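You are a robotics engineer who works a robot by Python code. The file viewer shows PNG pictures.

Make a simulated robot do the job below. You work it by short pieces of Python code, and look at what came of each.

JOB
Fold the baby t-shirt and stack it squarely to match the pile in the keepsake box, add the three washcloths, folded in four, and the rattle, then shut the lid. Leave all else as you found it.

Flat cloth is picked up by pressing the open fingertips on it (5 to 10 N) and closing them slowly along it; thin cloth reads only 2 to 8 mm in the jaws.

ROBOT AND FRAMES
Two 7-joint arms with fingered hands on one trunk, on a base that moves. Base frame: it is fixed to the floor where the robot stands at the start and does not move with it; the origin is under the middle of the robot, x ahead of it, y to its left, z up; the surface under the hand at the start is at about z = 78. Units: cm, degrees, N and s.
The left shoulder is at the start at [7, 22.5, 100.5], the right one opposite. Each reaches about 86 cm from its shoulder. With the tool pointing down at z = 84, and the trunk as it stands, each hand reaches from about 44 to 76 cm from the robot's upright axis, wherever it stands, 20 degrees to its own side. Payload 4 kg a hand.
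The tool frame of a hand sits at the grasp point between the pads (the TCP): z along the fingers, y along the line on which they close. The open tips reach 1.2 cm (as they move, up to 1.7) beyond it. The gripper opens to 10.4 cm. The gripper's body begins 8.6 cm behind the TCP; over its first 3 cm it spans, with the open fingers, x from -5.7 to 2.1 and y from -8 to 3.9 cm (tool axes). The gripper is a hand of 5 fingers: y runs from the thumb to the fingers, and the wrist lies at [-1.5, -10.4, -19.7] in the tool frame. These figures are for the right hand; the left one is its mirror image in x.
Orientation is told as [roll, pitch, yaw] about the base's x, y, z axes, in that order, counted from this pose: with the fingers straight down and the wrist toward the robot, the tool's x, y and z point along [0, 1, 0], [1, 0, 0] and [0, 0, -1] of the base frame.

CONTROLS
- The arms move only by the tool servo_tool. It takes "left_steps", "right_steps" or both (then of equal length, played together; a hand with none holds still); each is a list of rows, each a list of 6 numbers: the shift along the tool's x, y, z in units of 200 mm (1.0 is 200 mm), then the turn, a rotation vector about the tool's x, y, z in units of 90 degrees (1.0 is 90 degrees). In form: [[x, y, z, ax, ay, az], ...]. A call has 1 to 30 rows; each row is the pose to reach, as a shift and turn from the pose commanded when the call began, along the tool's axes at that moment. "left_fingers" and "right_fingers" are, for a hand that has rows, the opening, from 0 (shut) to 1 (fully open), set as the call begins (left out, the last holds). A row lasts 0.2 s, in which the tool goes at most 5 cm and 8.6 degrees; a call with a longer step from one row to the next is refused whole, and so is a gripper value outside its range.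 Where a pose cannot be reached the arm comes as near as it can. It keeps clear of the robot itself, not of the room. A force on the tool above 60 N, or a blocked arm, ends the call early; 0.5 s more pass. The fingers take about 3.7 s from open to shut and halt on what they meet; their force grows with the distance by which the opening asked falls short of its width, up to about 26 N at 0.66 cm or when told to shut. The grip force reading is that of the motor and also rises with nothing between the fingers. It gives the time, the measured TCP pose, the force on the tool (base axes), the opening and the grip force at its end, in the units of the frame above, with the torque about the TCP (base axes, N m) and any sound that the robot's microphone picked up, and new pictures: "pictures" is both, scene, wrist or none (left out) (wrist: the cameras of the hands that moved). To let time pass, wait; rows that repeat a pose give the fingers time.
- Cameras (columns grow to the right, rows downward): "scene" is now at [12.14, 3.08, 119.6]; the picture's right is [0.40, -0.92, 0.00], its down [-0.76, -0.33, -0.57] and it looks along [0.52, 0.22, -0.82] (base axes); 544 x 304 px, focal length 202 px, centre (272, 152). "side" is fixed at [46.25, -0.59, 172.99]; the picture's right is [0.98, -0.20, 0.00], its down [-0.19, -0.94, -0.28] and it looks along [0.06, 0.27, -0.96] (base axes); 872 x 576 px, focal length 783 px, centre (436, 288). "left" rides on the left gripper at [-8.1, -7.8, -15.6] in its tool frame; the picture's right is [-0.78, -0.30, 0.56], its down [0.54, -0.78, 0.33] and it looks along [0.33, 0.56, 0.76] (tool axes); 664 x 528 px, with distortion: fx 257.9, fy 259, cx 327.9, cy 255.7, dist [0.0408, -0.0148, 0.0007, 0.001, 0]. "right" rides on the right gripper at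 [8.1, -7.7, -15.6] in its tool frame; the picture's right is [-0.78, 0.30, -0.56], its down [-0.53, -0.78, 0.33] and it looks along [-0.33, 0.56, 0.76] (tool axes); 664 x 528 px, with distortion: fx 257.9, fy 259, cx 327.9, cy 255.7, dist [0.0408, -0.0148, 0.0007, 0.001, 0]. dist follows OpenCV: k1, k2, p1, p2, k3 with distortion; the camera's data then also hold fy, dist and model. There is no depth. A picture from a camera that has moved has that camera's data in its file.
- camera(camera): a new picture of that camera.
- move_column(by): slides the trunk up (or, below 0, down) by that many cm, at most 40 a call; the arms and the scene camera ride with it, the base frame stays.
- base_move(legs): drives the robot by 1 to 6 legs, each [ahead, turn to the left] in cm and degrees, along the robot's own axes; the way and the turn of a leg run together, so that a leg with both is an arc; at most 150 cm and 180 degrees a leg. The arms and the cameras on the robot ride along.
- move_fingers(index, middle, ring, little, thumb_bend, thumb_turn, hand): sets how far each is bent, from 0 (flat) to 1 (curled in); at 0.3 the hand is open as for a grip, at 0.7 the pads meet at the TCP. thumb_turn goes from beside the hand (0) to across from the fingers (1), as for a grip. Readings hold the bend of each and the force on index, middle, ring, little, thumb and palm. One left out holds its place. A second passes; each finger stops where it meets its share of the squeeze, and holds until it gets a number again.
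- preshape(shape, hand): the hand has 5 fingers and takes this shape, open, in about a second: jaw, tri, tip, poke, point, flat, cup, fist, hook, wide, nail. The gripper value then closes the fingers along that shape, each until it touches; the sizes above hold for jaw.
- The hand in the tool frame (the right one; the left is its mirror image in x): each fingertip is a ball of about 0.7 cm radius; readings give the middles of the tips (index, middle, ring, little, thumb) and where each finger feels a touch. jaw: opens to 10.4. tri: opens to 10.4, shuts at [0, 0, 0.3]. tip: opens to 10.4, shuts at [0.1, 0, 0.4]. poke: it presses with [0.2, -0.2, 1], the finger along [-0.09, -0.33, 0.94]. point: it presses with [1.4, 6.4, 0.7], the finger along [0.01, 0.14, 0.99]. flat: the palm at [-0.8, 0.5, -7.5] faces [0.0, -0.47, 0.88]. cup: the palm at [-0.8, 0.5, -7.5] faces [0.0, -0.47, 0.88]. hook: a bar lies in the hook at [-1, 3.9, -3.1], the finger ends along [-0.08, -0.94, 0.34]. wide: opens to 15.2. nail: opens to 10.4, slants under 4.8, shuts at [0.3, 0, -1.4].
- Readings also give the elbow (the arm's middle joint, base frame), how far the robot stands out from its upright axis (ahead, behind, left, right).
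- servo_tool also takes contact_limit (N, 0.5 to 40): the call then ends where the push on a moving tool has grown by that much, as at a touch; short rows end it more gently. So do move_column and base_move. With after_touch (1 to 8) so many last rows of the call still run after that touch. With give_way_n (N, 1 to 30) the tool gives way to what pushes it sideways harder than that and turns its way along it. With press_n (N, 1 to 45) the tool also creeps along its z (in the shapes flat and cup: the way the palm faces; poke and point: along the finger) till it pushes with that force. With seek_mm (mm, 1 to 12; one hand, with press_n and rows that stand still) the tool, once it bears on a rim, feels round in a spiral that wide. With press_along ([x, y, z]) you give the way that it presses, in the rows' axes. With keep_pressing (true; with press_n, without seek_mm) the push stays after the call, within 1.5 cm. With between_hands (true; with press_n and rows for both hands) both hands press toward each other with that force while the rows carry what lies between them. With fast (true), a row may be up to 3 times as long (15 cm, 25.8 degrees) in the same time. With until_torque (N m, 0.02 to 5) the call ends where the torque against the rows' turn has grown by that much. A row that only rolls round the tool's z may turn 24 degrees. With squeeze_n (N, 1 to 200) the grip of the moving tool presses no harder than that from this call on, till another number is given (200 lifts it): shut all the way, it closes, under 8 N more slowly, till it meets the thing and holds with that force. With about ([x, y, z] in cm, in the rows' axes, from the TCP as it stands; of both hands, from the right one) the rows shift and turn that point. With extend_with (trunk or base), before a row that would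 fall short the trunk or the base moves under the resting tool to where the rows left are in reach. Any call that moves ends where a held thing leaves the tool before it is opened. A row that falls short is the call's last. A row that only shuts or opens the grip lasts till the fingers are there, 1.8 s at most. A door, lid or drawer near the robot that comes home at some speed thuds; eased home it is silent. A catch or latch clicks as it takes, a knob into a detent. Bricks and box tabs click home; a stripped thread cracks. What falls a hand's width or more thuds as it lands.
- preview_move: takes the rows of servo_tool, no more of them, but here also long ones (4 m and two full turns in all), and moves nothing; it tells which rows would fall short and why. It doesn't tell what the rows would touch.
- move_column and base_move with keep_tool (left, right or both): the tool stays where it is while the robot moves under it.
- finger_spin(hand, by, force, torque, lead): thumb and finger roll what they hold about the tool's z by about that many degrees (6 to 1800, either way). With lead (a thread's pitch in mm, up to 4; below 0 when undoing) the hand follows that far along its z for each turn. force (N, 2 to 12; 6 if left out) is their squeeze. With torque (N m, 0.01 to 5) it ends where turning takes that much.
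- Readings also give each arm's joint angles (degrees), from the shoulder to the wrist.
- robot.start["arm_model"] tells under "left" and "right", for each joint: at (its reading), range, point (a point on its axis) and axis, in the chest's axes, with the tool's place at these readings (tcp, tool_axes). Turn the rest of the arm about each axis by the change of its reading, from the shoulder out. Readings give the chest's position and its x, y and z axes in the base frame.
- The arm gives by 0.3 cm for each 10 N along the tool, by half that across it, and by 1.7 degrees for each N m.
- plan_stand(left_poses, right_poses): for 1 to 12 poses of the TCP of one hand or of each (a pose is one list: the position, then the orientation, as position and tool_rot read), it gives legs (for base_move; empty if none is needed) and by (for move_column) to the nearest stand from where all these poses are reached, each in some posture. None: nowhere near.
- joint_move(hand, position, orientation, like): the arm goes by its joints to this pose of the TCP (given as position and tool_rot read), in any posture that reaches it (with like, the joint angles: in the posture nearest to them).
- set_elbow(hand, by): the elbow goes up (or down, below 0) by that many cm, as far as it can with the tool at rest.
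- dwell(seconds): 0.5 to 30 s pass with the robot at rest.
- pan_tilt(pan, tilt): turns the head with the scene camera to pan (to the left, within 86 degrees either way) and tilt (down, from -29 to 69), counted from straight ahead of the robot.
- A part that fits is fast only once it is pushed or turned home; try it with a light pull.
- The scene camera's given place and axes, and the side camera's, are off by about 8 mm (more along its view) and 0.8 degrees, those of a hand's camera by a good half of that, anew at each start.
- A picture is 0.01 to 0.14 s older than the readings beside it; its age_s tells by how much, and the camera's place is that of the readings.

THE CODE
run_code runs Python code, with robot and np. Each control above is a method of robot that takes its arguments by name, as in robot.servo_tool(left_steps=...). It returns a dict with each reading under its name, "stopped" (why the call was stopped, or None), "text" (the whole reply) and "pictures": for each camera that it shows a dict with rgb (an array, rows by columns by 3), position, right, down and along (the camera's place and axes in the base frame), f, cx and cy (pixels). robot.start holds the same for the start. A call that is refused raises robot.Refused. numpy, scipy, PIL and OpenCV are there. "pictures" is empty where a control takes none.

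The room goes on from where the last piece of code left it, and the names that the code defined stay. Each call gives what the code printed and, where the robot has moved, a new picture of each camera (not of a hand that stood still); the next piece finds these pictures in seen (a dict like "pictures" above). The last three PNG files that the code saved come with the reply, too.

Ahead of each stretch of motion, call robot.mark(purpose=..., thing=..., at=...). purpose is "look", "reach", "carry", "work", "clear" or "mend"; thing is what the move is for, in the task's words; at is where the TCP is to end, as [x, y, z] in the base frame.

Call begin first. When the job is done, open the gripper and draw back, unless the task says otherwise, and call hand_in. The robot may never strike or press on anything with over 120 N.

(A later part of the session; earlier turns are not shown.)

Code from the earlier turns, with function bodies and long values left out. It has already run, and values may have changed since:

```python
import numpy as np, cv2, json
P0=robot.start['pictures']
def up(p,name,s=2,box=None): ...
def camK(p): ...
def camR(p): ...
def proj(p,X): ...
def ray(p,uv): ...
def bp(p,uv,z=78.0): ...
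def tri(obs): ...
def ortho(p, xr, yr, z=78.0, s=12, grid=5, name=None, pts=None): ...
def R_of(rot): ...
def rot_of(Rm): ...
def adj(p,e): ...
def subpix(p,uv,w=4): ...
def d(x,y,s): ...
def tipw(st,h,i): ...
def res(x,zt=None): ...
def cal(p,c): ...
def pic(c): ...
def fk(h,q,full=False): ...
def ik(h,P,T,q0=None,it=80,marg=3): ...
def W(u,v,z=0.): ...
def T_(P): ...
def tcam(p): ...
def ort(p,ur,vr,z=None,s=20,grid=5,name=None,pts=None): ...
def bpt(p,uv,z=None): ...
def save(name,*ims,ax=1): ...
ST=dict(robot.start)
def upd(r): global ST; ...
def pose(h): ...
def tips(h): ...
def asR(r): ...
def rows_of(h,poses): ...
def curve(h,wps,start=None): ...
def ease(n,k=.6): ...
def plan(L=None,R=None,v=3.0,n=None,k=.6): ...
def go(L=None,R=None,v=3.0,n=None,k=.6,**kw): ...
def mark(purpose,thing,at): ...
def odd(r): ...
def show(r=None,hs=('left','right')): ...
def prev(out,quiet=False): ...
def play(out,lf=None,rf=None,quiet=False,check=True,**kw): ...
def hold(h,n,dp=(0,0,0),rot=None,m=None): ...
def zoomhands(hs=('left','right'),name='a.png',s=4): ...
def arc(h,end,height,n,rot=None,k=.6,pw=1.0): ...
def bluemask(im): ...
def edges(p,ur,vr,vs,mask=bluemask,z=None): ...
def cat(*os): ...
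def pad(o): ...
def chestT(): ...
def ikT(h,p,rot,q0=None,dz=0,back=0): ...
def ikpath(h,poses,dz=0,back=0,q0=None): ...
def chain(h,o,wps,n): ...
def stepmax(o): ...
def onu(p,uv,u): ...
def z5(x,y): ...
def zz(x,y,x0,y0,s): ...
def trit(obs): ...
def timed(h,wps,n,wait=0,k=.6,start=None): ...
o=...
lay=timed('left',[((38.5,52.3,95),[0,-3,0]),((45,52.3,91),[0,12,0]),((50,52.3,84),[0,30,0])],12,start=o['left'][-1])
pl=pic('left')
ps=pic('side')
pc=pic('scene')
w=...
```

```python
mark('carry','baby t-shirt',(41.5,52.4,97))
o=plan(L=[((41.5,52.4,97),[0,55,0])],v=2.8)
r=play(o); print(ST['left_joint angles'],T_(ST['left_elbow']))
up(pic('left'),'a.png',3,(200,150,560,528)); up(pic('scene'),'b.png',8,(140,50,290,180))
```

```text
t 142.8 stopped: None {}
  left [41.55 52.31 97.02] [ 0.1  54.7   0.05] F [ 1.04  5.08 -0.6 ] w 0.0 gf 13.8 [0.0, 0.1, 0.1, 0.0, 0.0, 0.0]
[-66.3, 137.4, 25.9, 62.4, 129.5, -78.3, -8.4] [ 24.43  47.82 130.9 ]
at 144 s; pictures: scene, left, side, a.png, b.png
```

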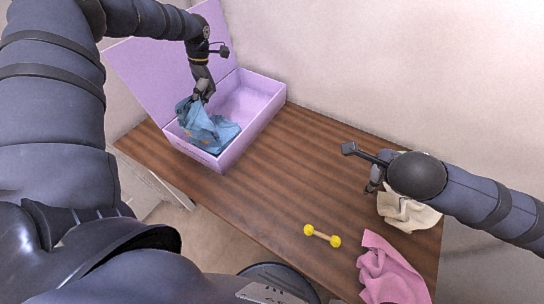

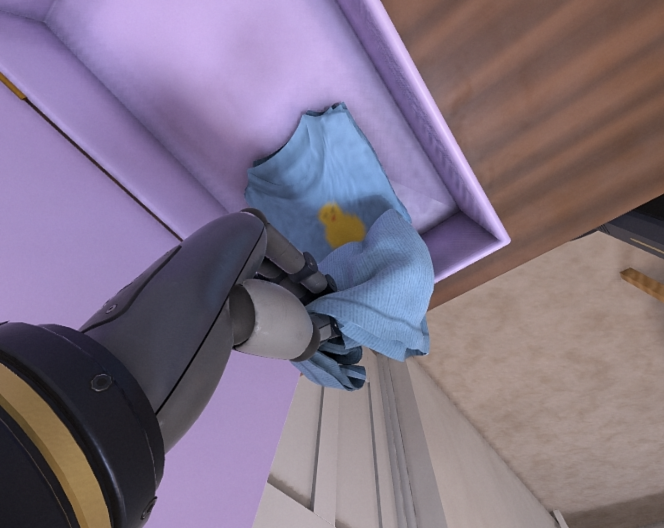

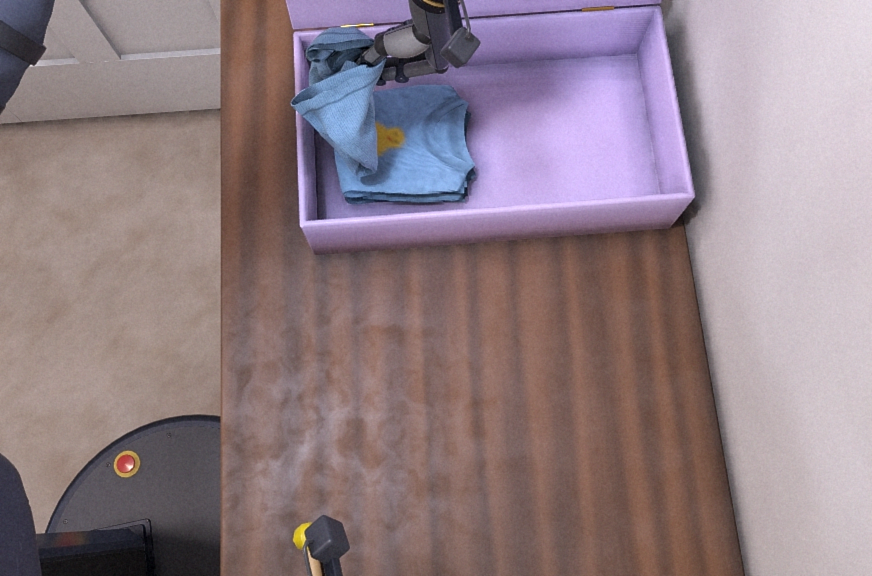

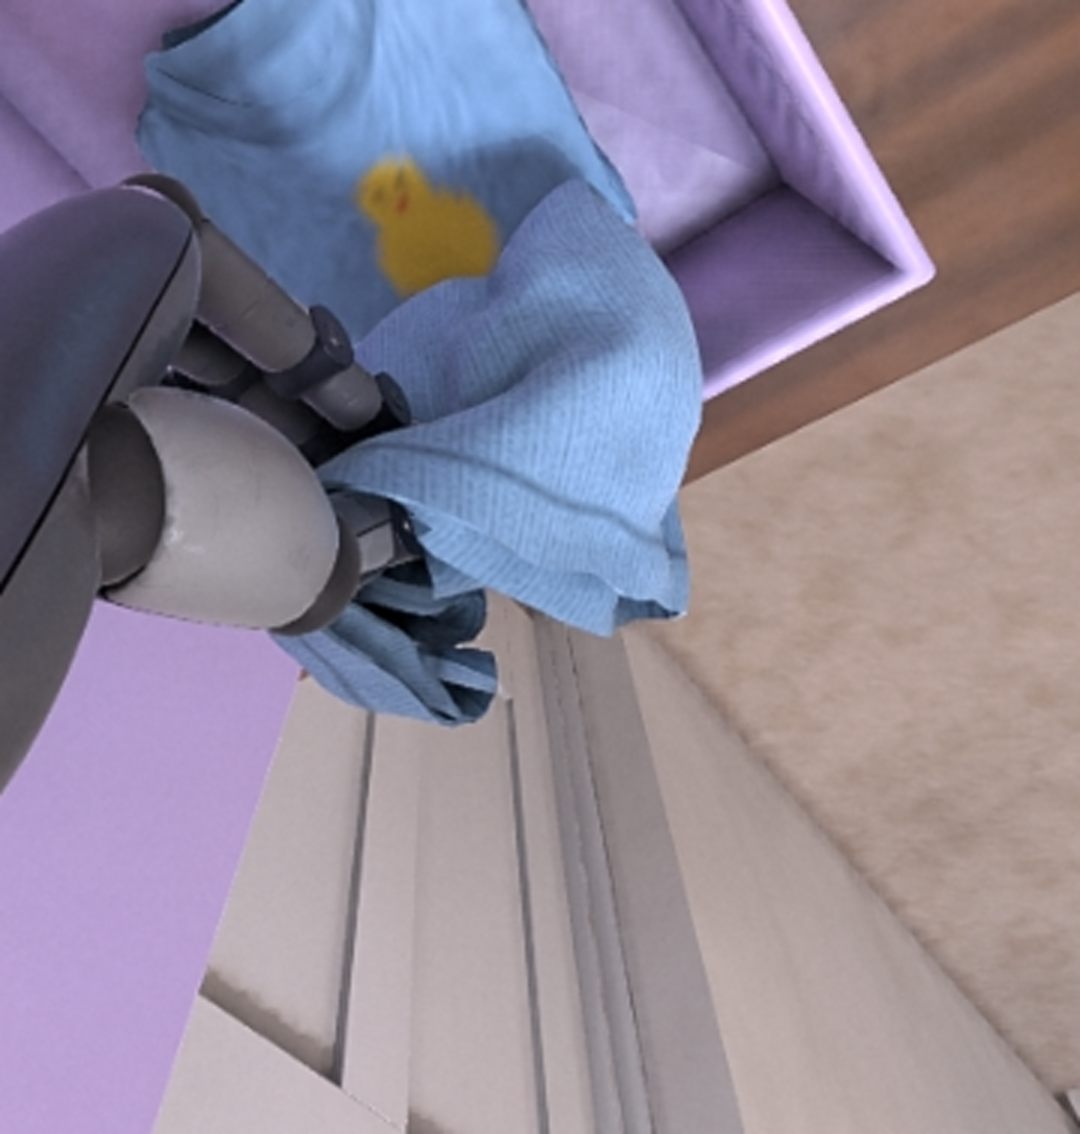

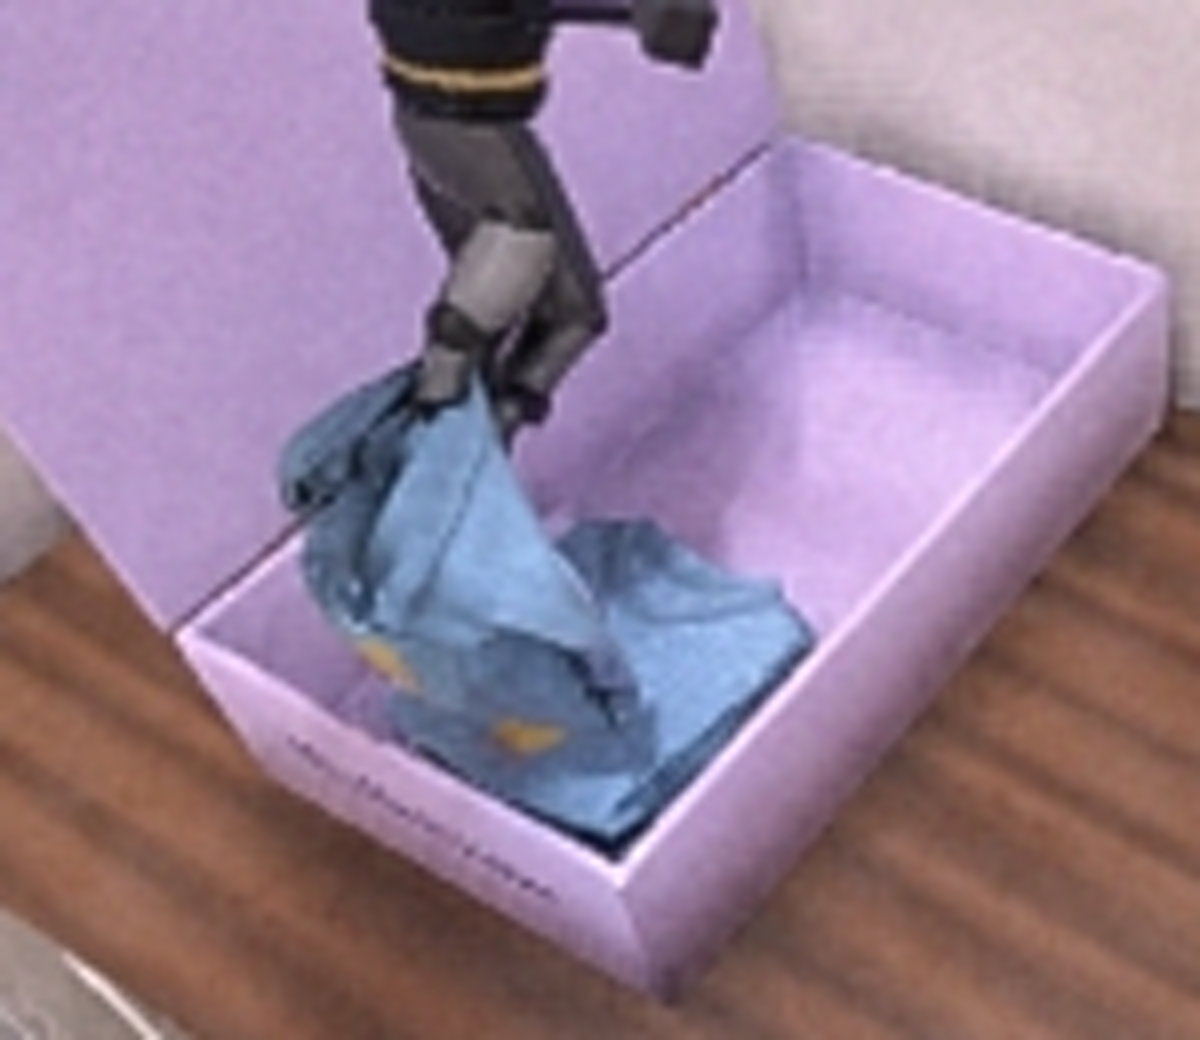

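```python
pl=pic('left');ps=pic('side');pc=pic('scene')
print('low right corner',trit([(ps,(374,176)),(pl,zz(580,182,200,150,3))]))
print('right wing',trit([(ps,(291,102)),(pl,zz(680,610,200,150,3))]))
print('left wing',trit([(ps,(307,52)),(pl,zz(470,720,200,150,3))]))
up(ps,'a.png',6,(270,0,490,220))
```

```text
low right corner (array([40.92, 45.39, 85.75]), [[-1.2, -0.8], [0.0, -1.7]])
right wing (array([33.22, 49.37, 96.88]), [[0.6, 1.7], [-1.2, 2.2]])
left wing (array([35.39, 54.37, 99.08]), [[-0.0, -1.4], [1.4, -1.4]])
at 145 s; pictures: a.png
```

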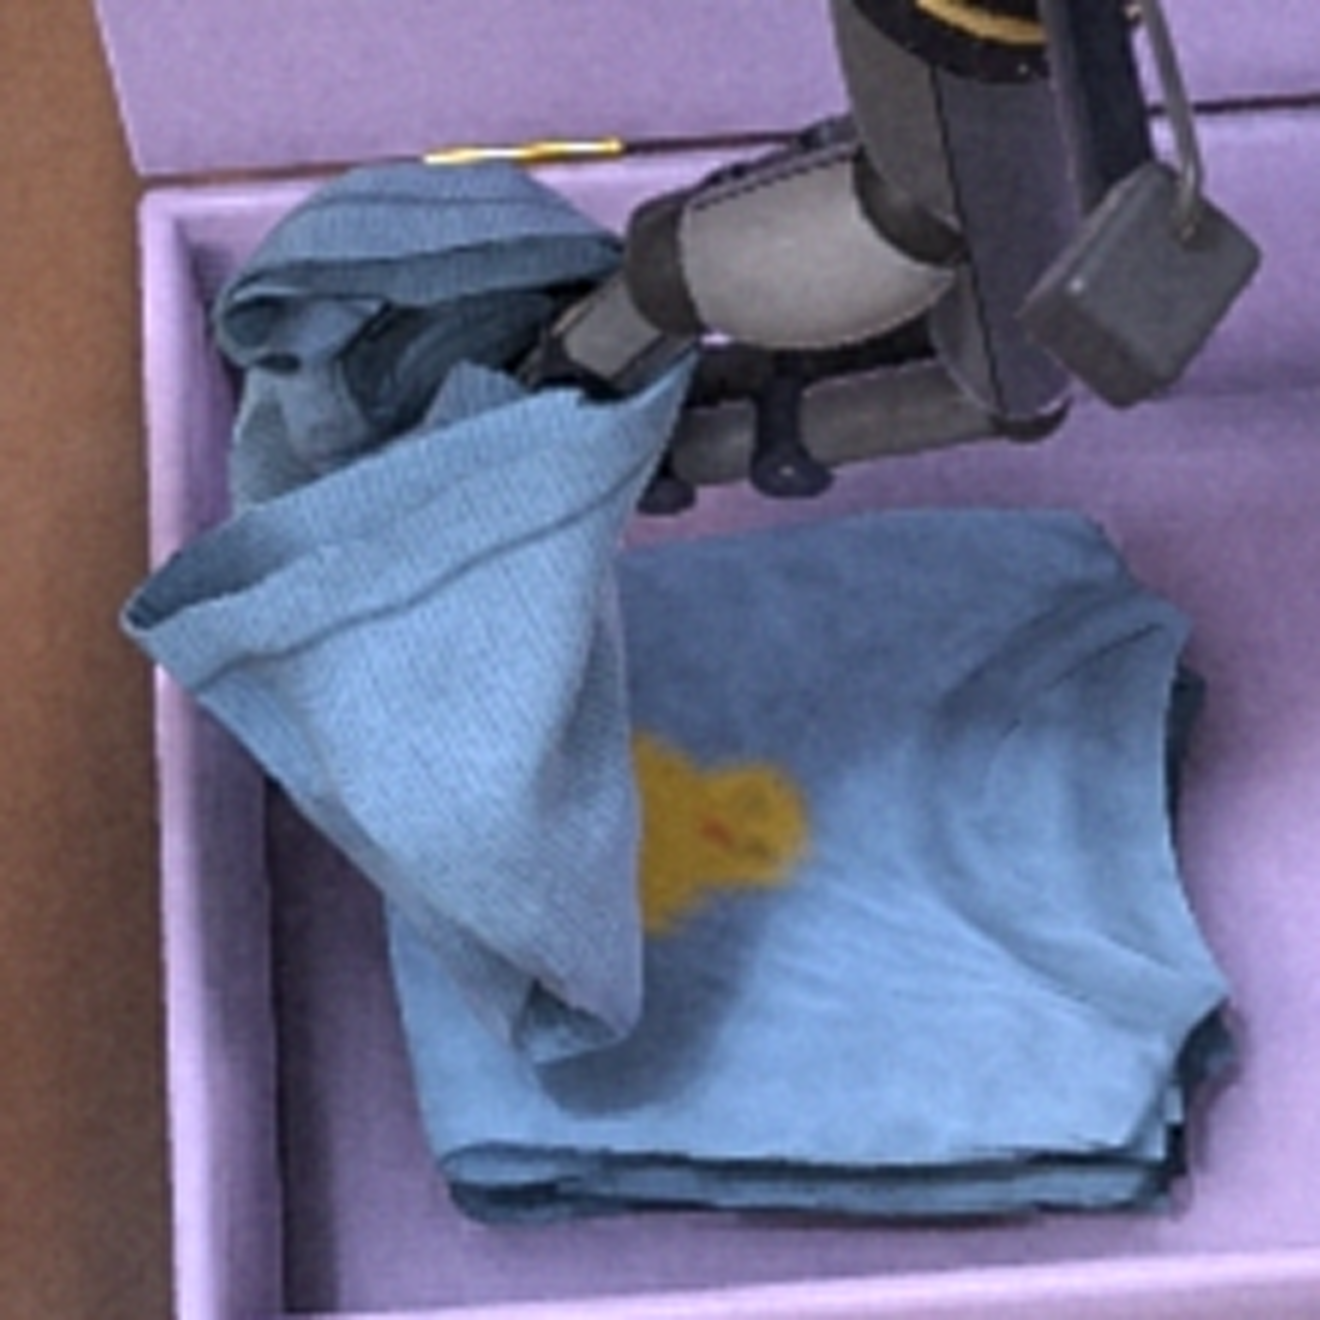

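```python
print(ST['left_fingertips'])
w=[((38.3,52.3,94.3),[0,55,0]),((39.3,52.3,93.0),[0,55,0]),((43,52.3,91.2),[0,55,0]),((46.8,52.3,88.0),[0,52,0]),((48.7,52.3,85.2),[0,48,0])]
o=plan(L=w,n=15)
if prev(o):
    mark('carry','baby t-shirt',(48.7,52.3,85.2))
    r=play(o); print(ST['left_joint angles'],T_(ST['left_elbow']))
    up(pic('left'),'a.png',3,(200,150,560,528)); up(pic('scene'),'b.png',8,(140,50,290,180))
```

```text
[[-0.35, 0.42, 0.35], [1.22, 0.06, 0.49], [2.79, 0.01, 0.05], [4.34, 1.12, -1.3], [0.04, -1.13, 0.32]]
left hand would fall short: row 7, 8, 9, 10, 11, 12, 13, 14, 15 (row 7: joint 1, 2 at its end (1 is at the shoulder); short by 1.7 cm and 0.0 degrees; another posture of the arm reaches the last pose; with extend_with the robot looks for a place from which the rows are in reach)
at 145 s; pictures: scene, side
```

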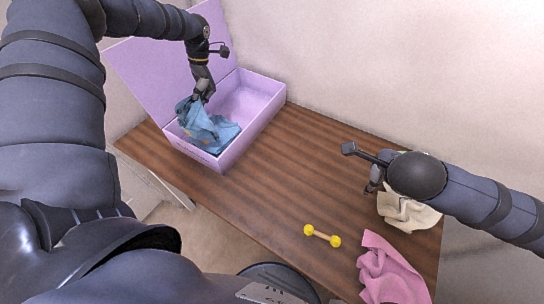

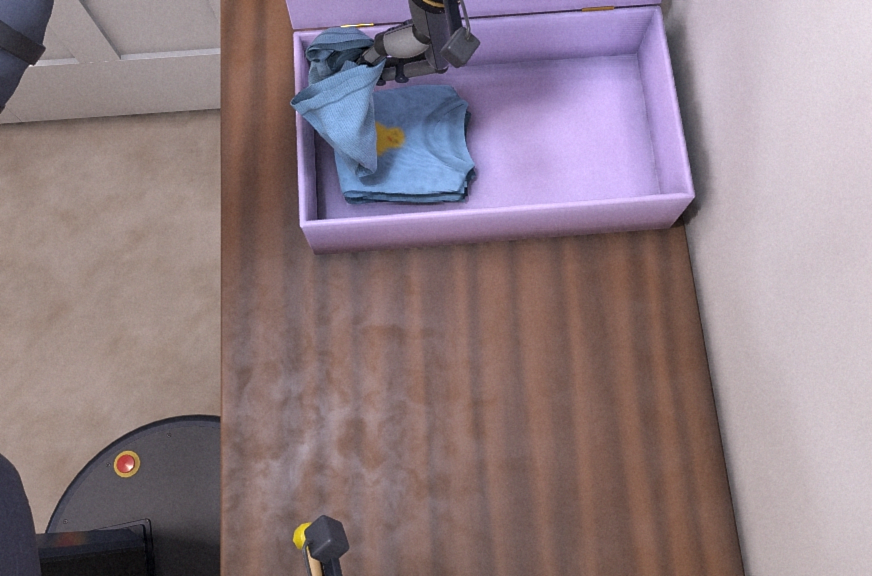

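```python
tail=[((39.3,52.3,93.0),[0,12,0]),((43,52.3,91.2),[0,28,0]),((46.8,52.3,88.0),[0,42,0]),((48.7,52.3,85.2),[0,48,0])]
for nm,hd in {'p0':[((39,52.3,97),[0,5,0]),((38.3,52.3,94.5),[0,0,0])],
              'p-10':[((39,52.3,98),[0,0,0]),((38.3,52.3,95.5),[0,-12,0])],
              'p20':[((38.3,52.3,94.5),[0,15,0])]}.items():
    print(nm); prev(plan(L=hd+tail,v=2.5))
# own model: flipped branch with a lower trunk
for dz in (-12,-18,-22):
    q,e,pts=ikpath('left',plan(L=w,n=15)['left'],dz=dz); print(dz,q.round(0),round(e,1),pts[3].round(0))
```

```text
p0
every row is in reach
p-10
every row is in reach
p20
left hand would fall short: row 15, 16, 17, 18 (row 15: joint 1, 2 at its end (1 is at the shoulder); short by 0.8 cm and 2.0 degrees; another posture of the arm reaches the last pose; with extend_with the robot looks for a place from which the rows are in reach)
-12 [-63. 144.  17.  60. 141. -67. -12.] 2.4 [ 26.  45. 121.]
-18 [-63. 144.  24.  52. 137. -80. -13.] 1.0 [ 26.  45. 115.]
-22 [-63. 144.  30.  47. 133. -88. -14.] 0.4 [ 26.  45. 111.]
at 145 s; pictures: scene, side
```

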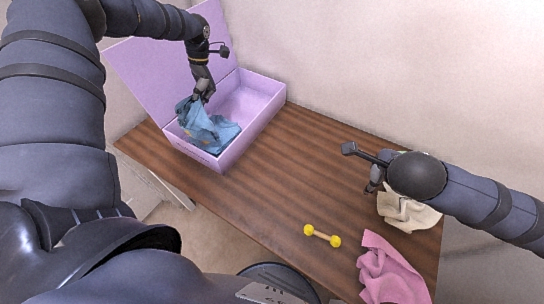

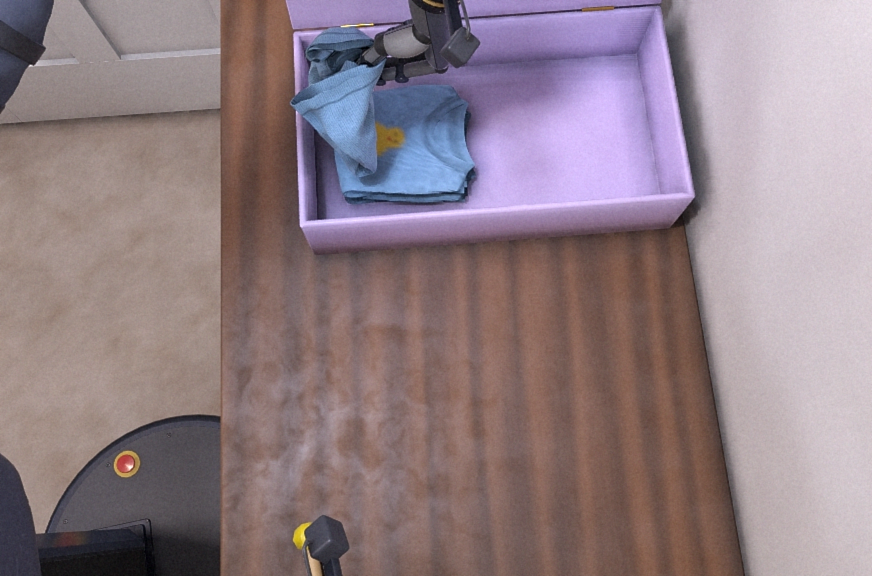

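```python
mark('carry','baby t-shirt',(38.5,52.3,95.2))
r=go(L=[((39,52.3,97),[0,5,0]),((38.5,52.3,95.4),[0,-2,0])],v=3.5); print(ST['left_joint angles'],T_(ST['left_elbow']))
tail=[((38.3,52.3,94.2),[0,3,0]),((39.3,52.3,93.0),[0,14,0]),((43,52.3,91.2),[0,30,0]),((46.8,52.3,88.0),[0,43,0]),((48.7,52.3,85.2),[0,48,0])]
o=plan(L=tail,n=14); prev(o)
pl=pic('left');ps=pic('side');pc=pic('scene')
up(pl,'a.png',3,(200,150,560,528)); up(pc,'b.png',8,(140,50,290,180))
```

```text
t 147.2 stopped: None {}
  left [38.51 52.35 95.42] [-0.1  -1.8   0.15] F [2.18 2.61 0.1 ] w 0.0 gf 13.6 [0.0, 0.0, 0.1, 0.0, 0.0, 0.1]
[-25.7, 68.0, 27.9, 111.6, 69.7, -58.8, 3.4] [ -3.46  53.51 111.4 ]
every row is in reach
at 148 s; pictures: scene, left, side, a.png, b.png
```

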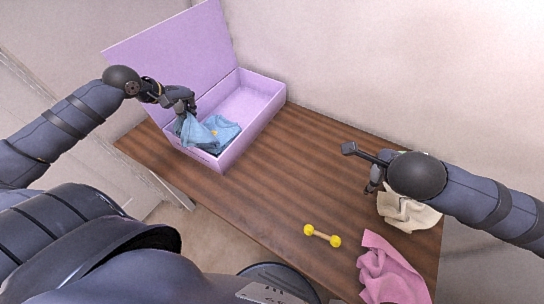

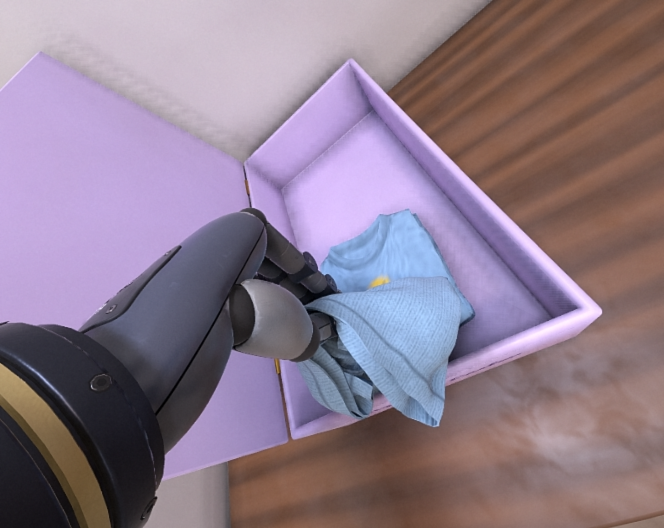

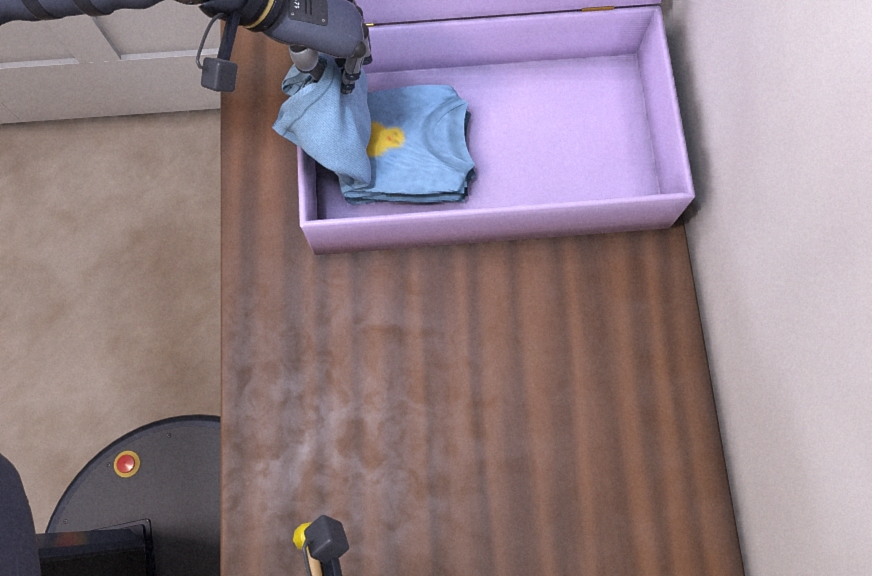

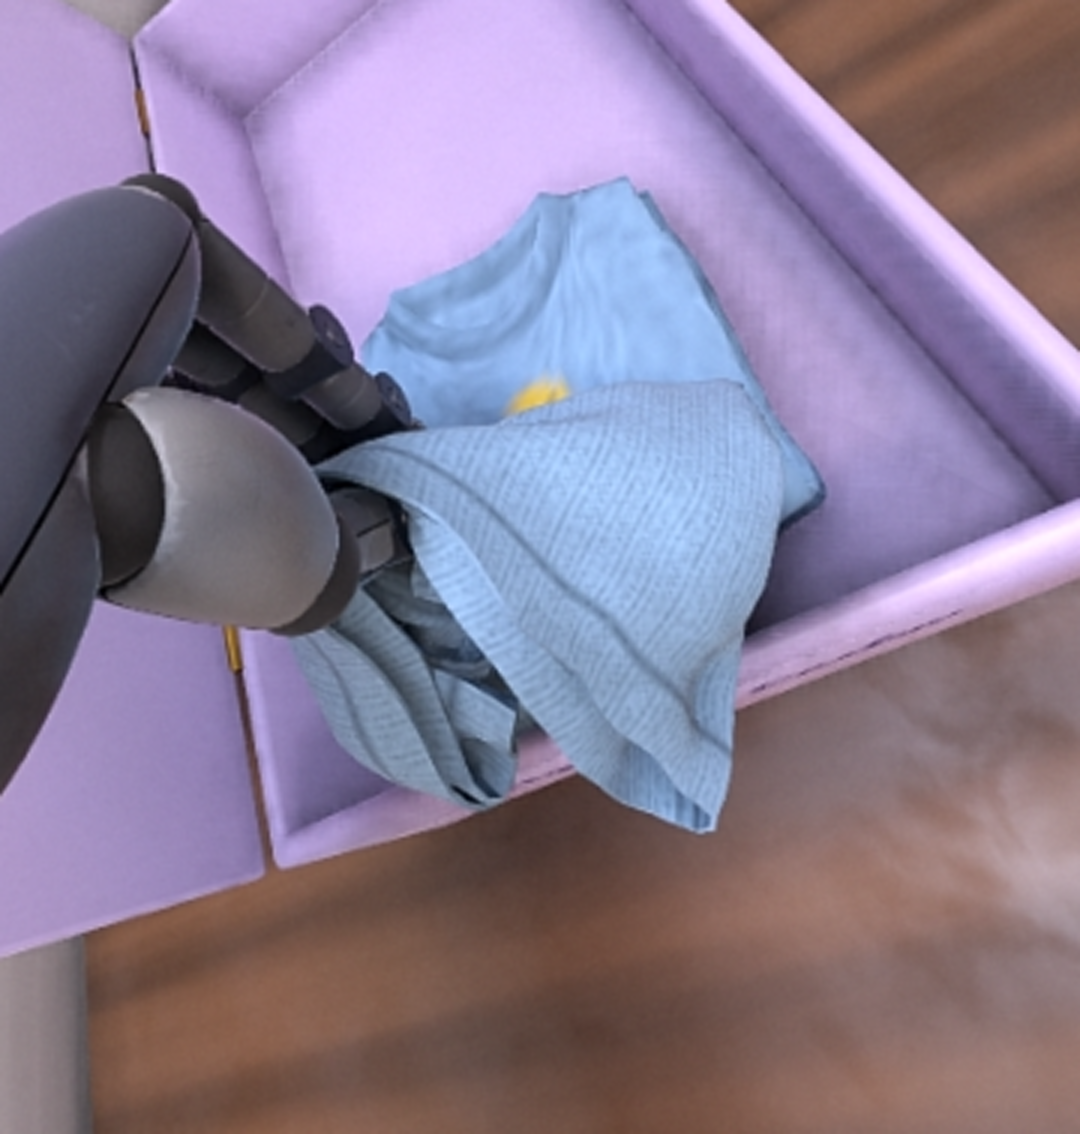

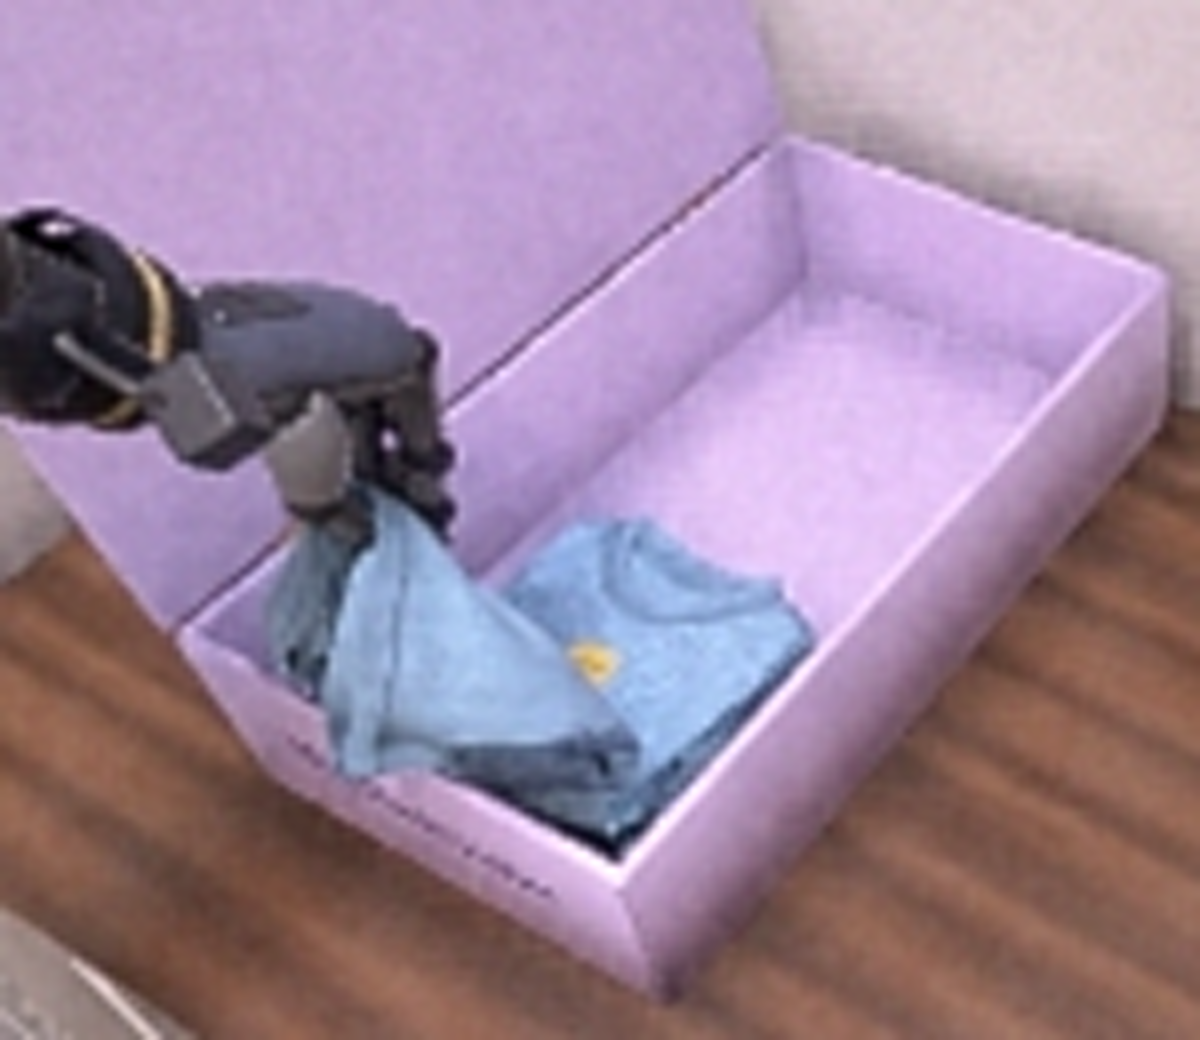

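```python
tail=[((36.6,52.4,94.0),[0,4,0]),((37.3,52.4,92.8),[0,14,0]),((42.5,52.4,91.2),[0,32,0]),((46.8,52.4,88.0),[0,44,0]),((48.7,52.4,85.0),[0,48,0])]
o=plan(L=tail,n=14)
mark('carry','baby t-shirt',(48.7,52.4,85))
r=play(o); print(ST['left_joint angles'],T_(ST['left_elbow']))
pl=pic('left');ps=pic('side');pc=pic('scene')
up(pl,'a.png',3,(200,150,560,528)); up(pc,'b.png',8,(140,50,290,180))
```

```text
t 151.4 stopped: None {}
  left [48.71 52.25 84.99] [-0.2  48.2  -0.25] F [-0.1   5.33  0.  ] w 0.0 gf 14.3 [0.1, 0.0, 0.0, 0.0, 0.0, 0.0]
[61.9, 31.9, -41.1, 29.7, 47.1, -95.1, -18.2] [ 27.72  42.81 110.2 ]
at 152 s; pictures: scene, left, side, a.png, b.png
```

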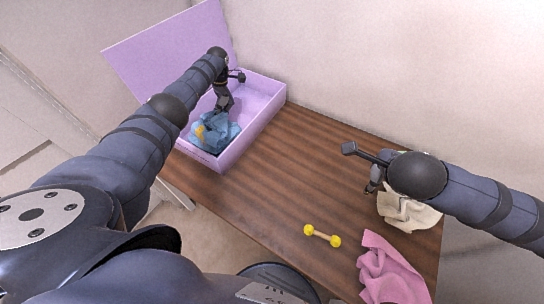

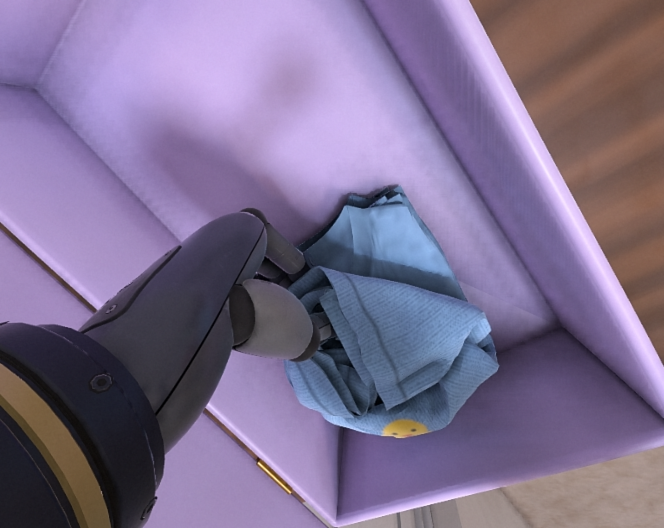

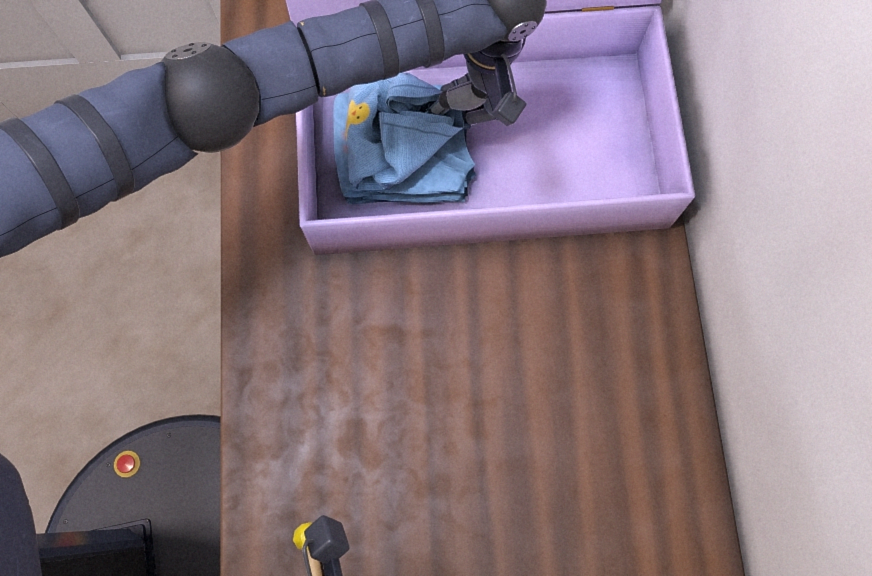

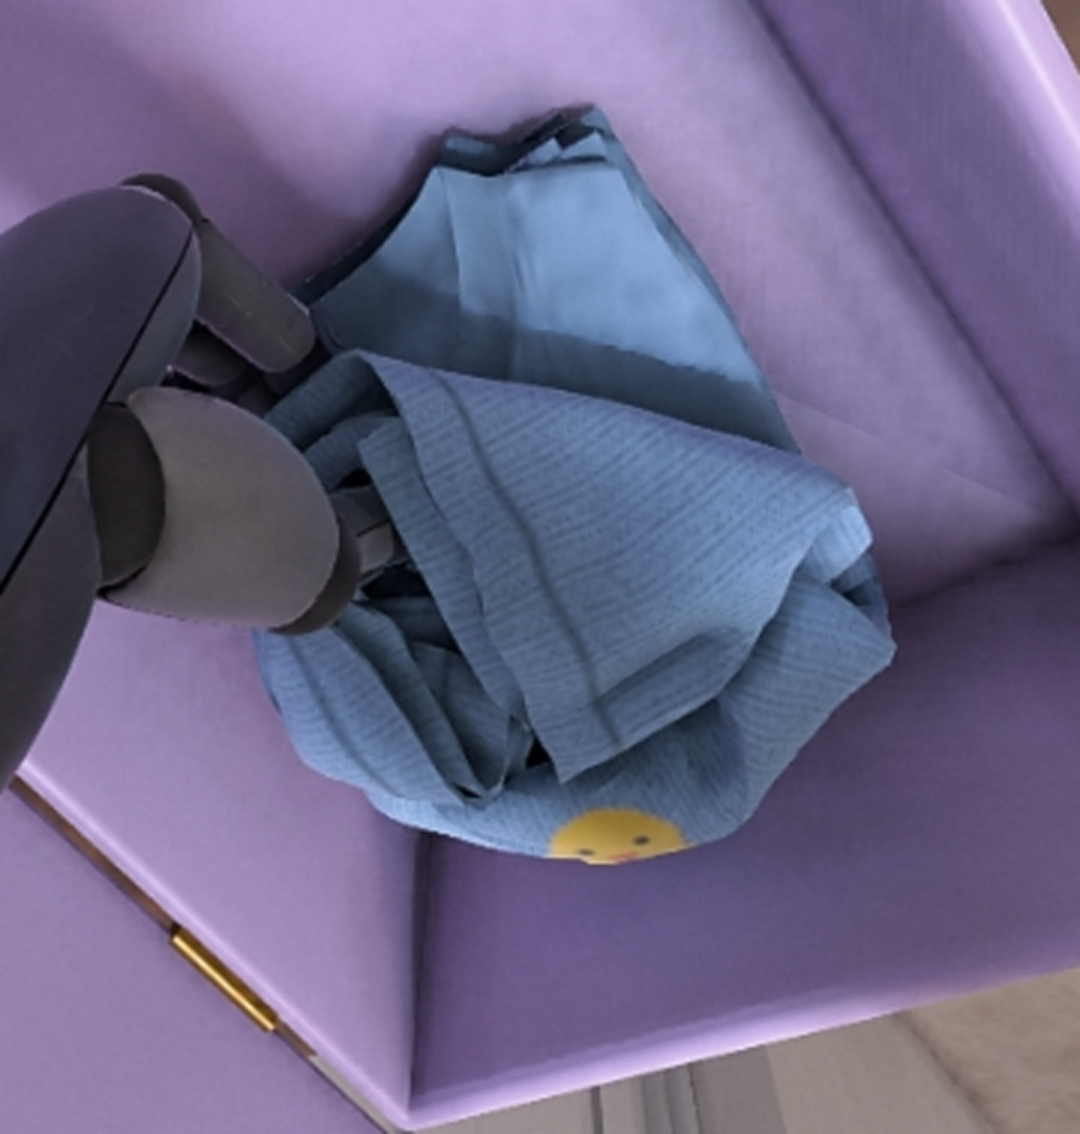

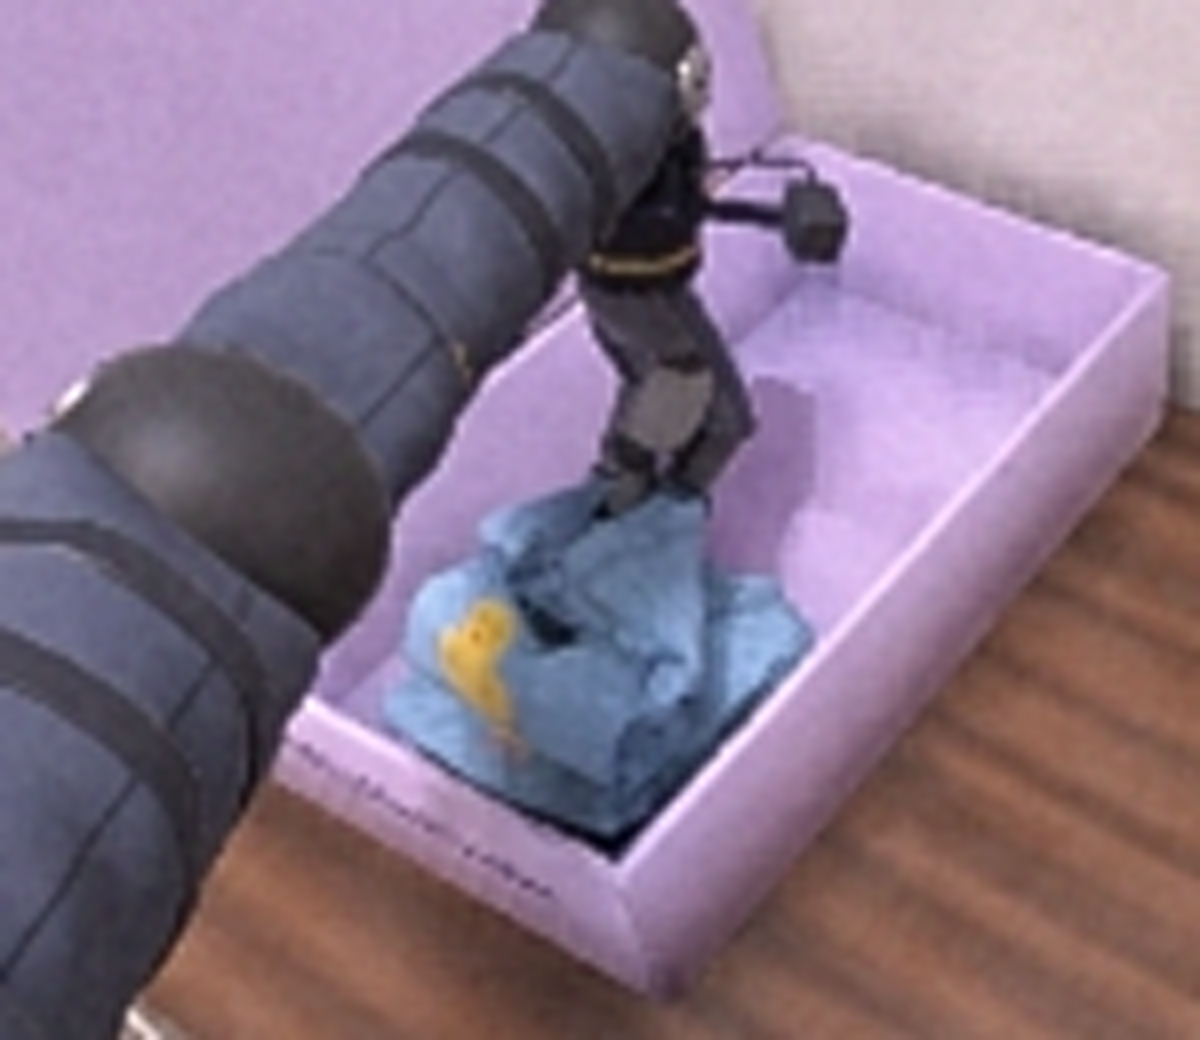

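```python
up(ps,'a.png',7,(310,50,500,220))
print('chick head',trit([(ps,(359,110)),(pc,zz(490,628,140,50,8)),(pl,zz(615,845,200,150,3))]))
print('right wing tip',trit([(ps,(380,113)),(pl,zz(562,782,200,150,3))]))
```

```text
chick head (array([39.85, 52.36, 88.59]), [[-0.2, 2.4], [-0.4, -0.4], [-1.7, 0.1]])
right wing tip (array([42.39, 51.87, 89.1 ]), [[0.0, -0.4], [0.5, -0.5]])
at 152 s; pictures: a.png
```

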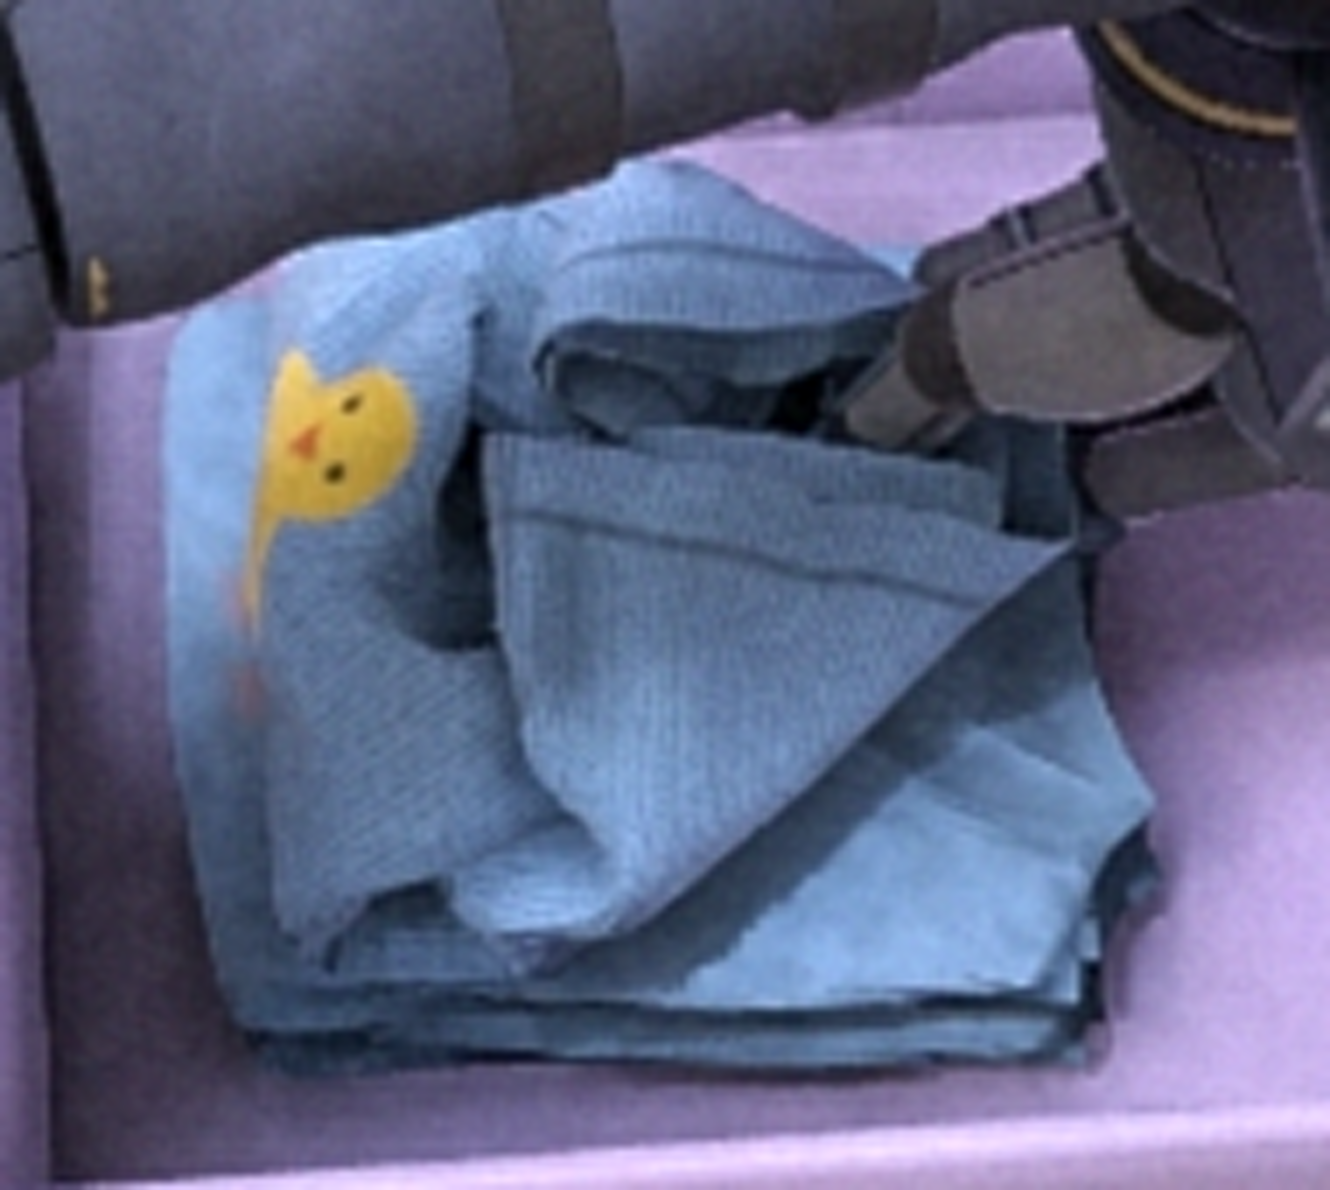

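```python
mark('carry','baby t-shirt',(52.3,52.4,84))
r=go(L=[((52.3,52.4,84.0),[0,39,0])],n=6)
def lookbox():
    global pl,ps,pc
    pl=pic('left');ps=pic('side');pc=pic('scene')
    save('a.png',cv2.resize(pl['rgb'][150:528,200:560],None,fx=2.5,fy=2.5,interpolation=cv2.INTER_CUBIC),cv2.resize(ps['rgb'][40:229,310:510],None,fx=5,fy=5,interpolation=cv2.INTER_CUBIC))
    up(pc,'b.png',9,(160,85,270,175))
lookbox()
```

```text
t 153.5 stopped: None {}
  left [52.25 52.45 84.05] [-0.2  38.9  -0.25] F [0.14 4.26 3.4 ] w 0.0 gf 13.7 [0.6, 0.1, 0.0, 0.0, 0.1, 0.0]
at 154 s; pictures: scene, left, side, a.png, b.png
```

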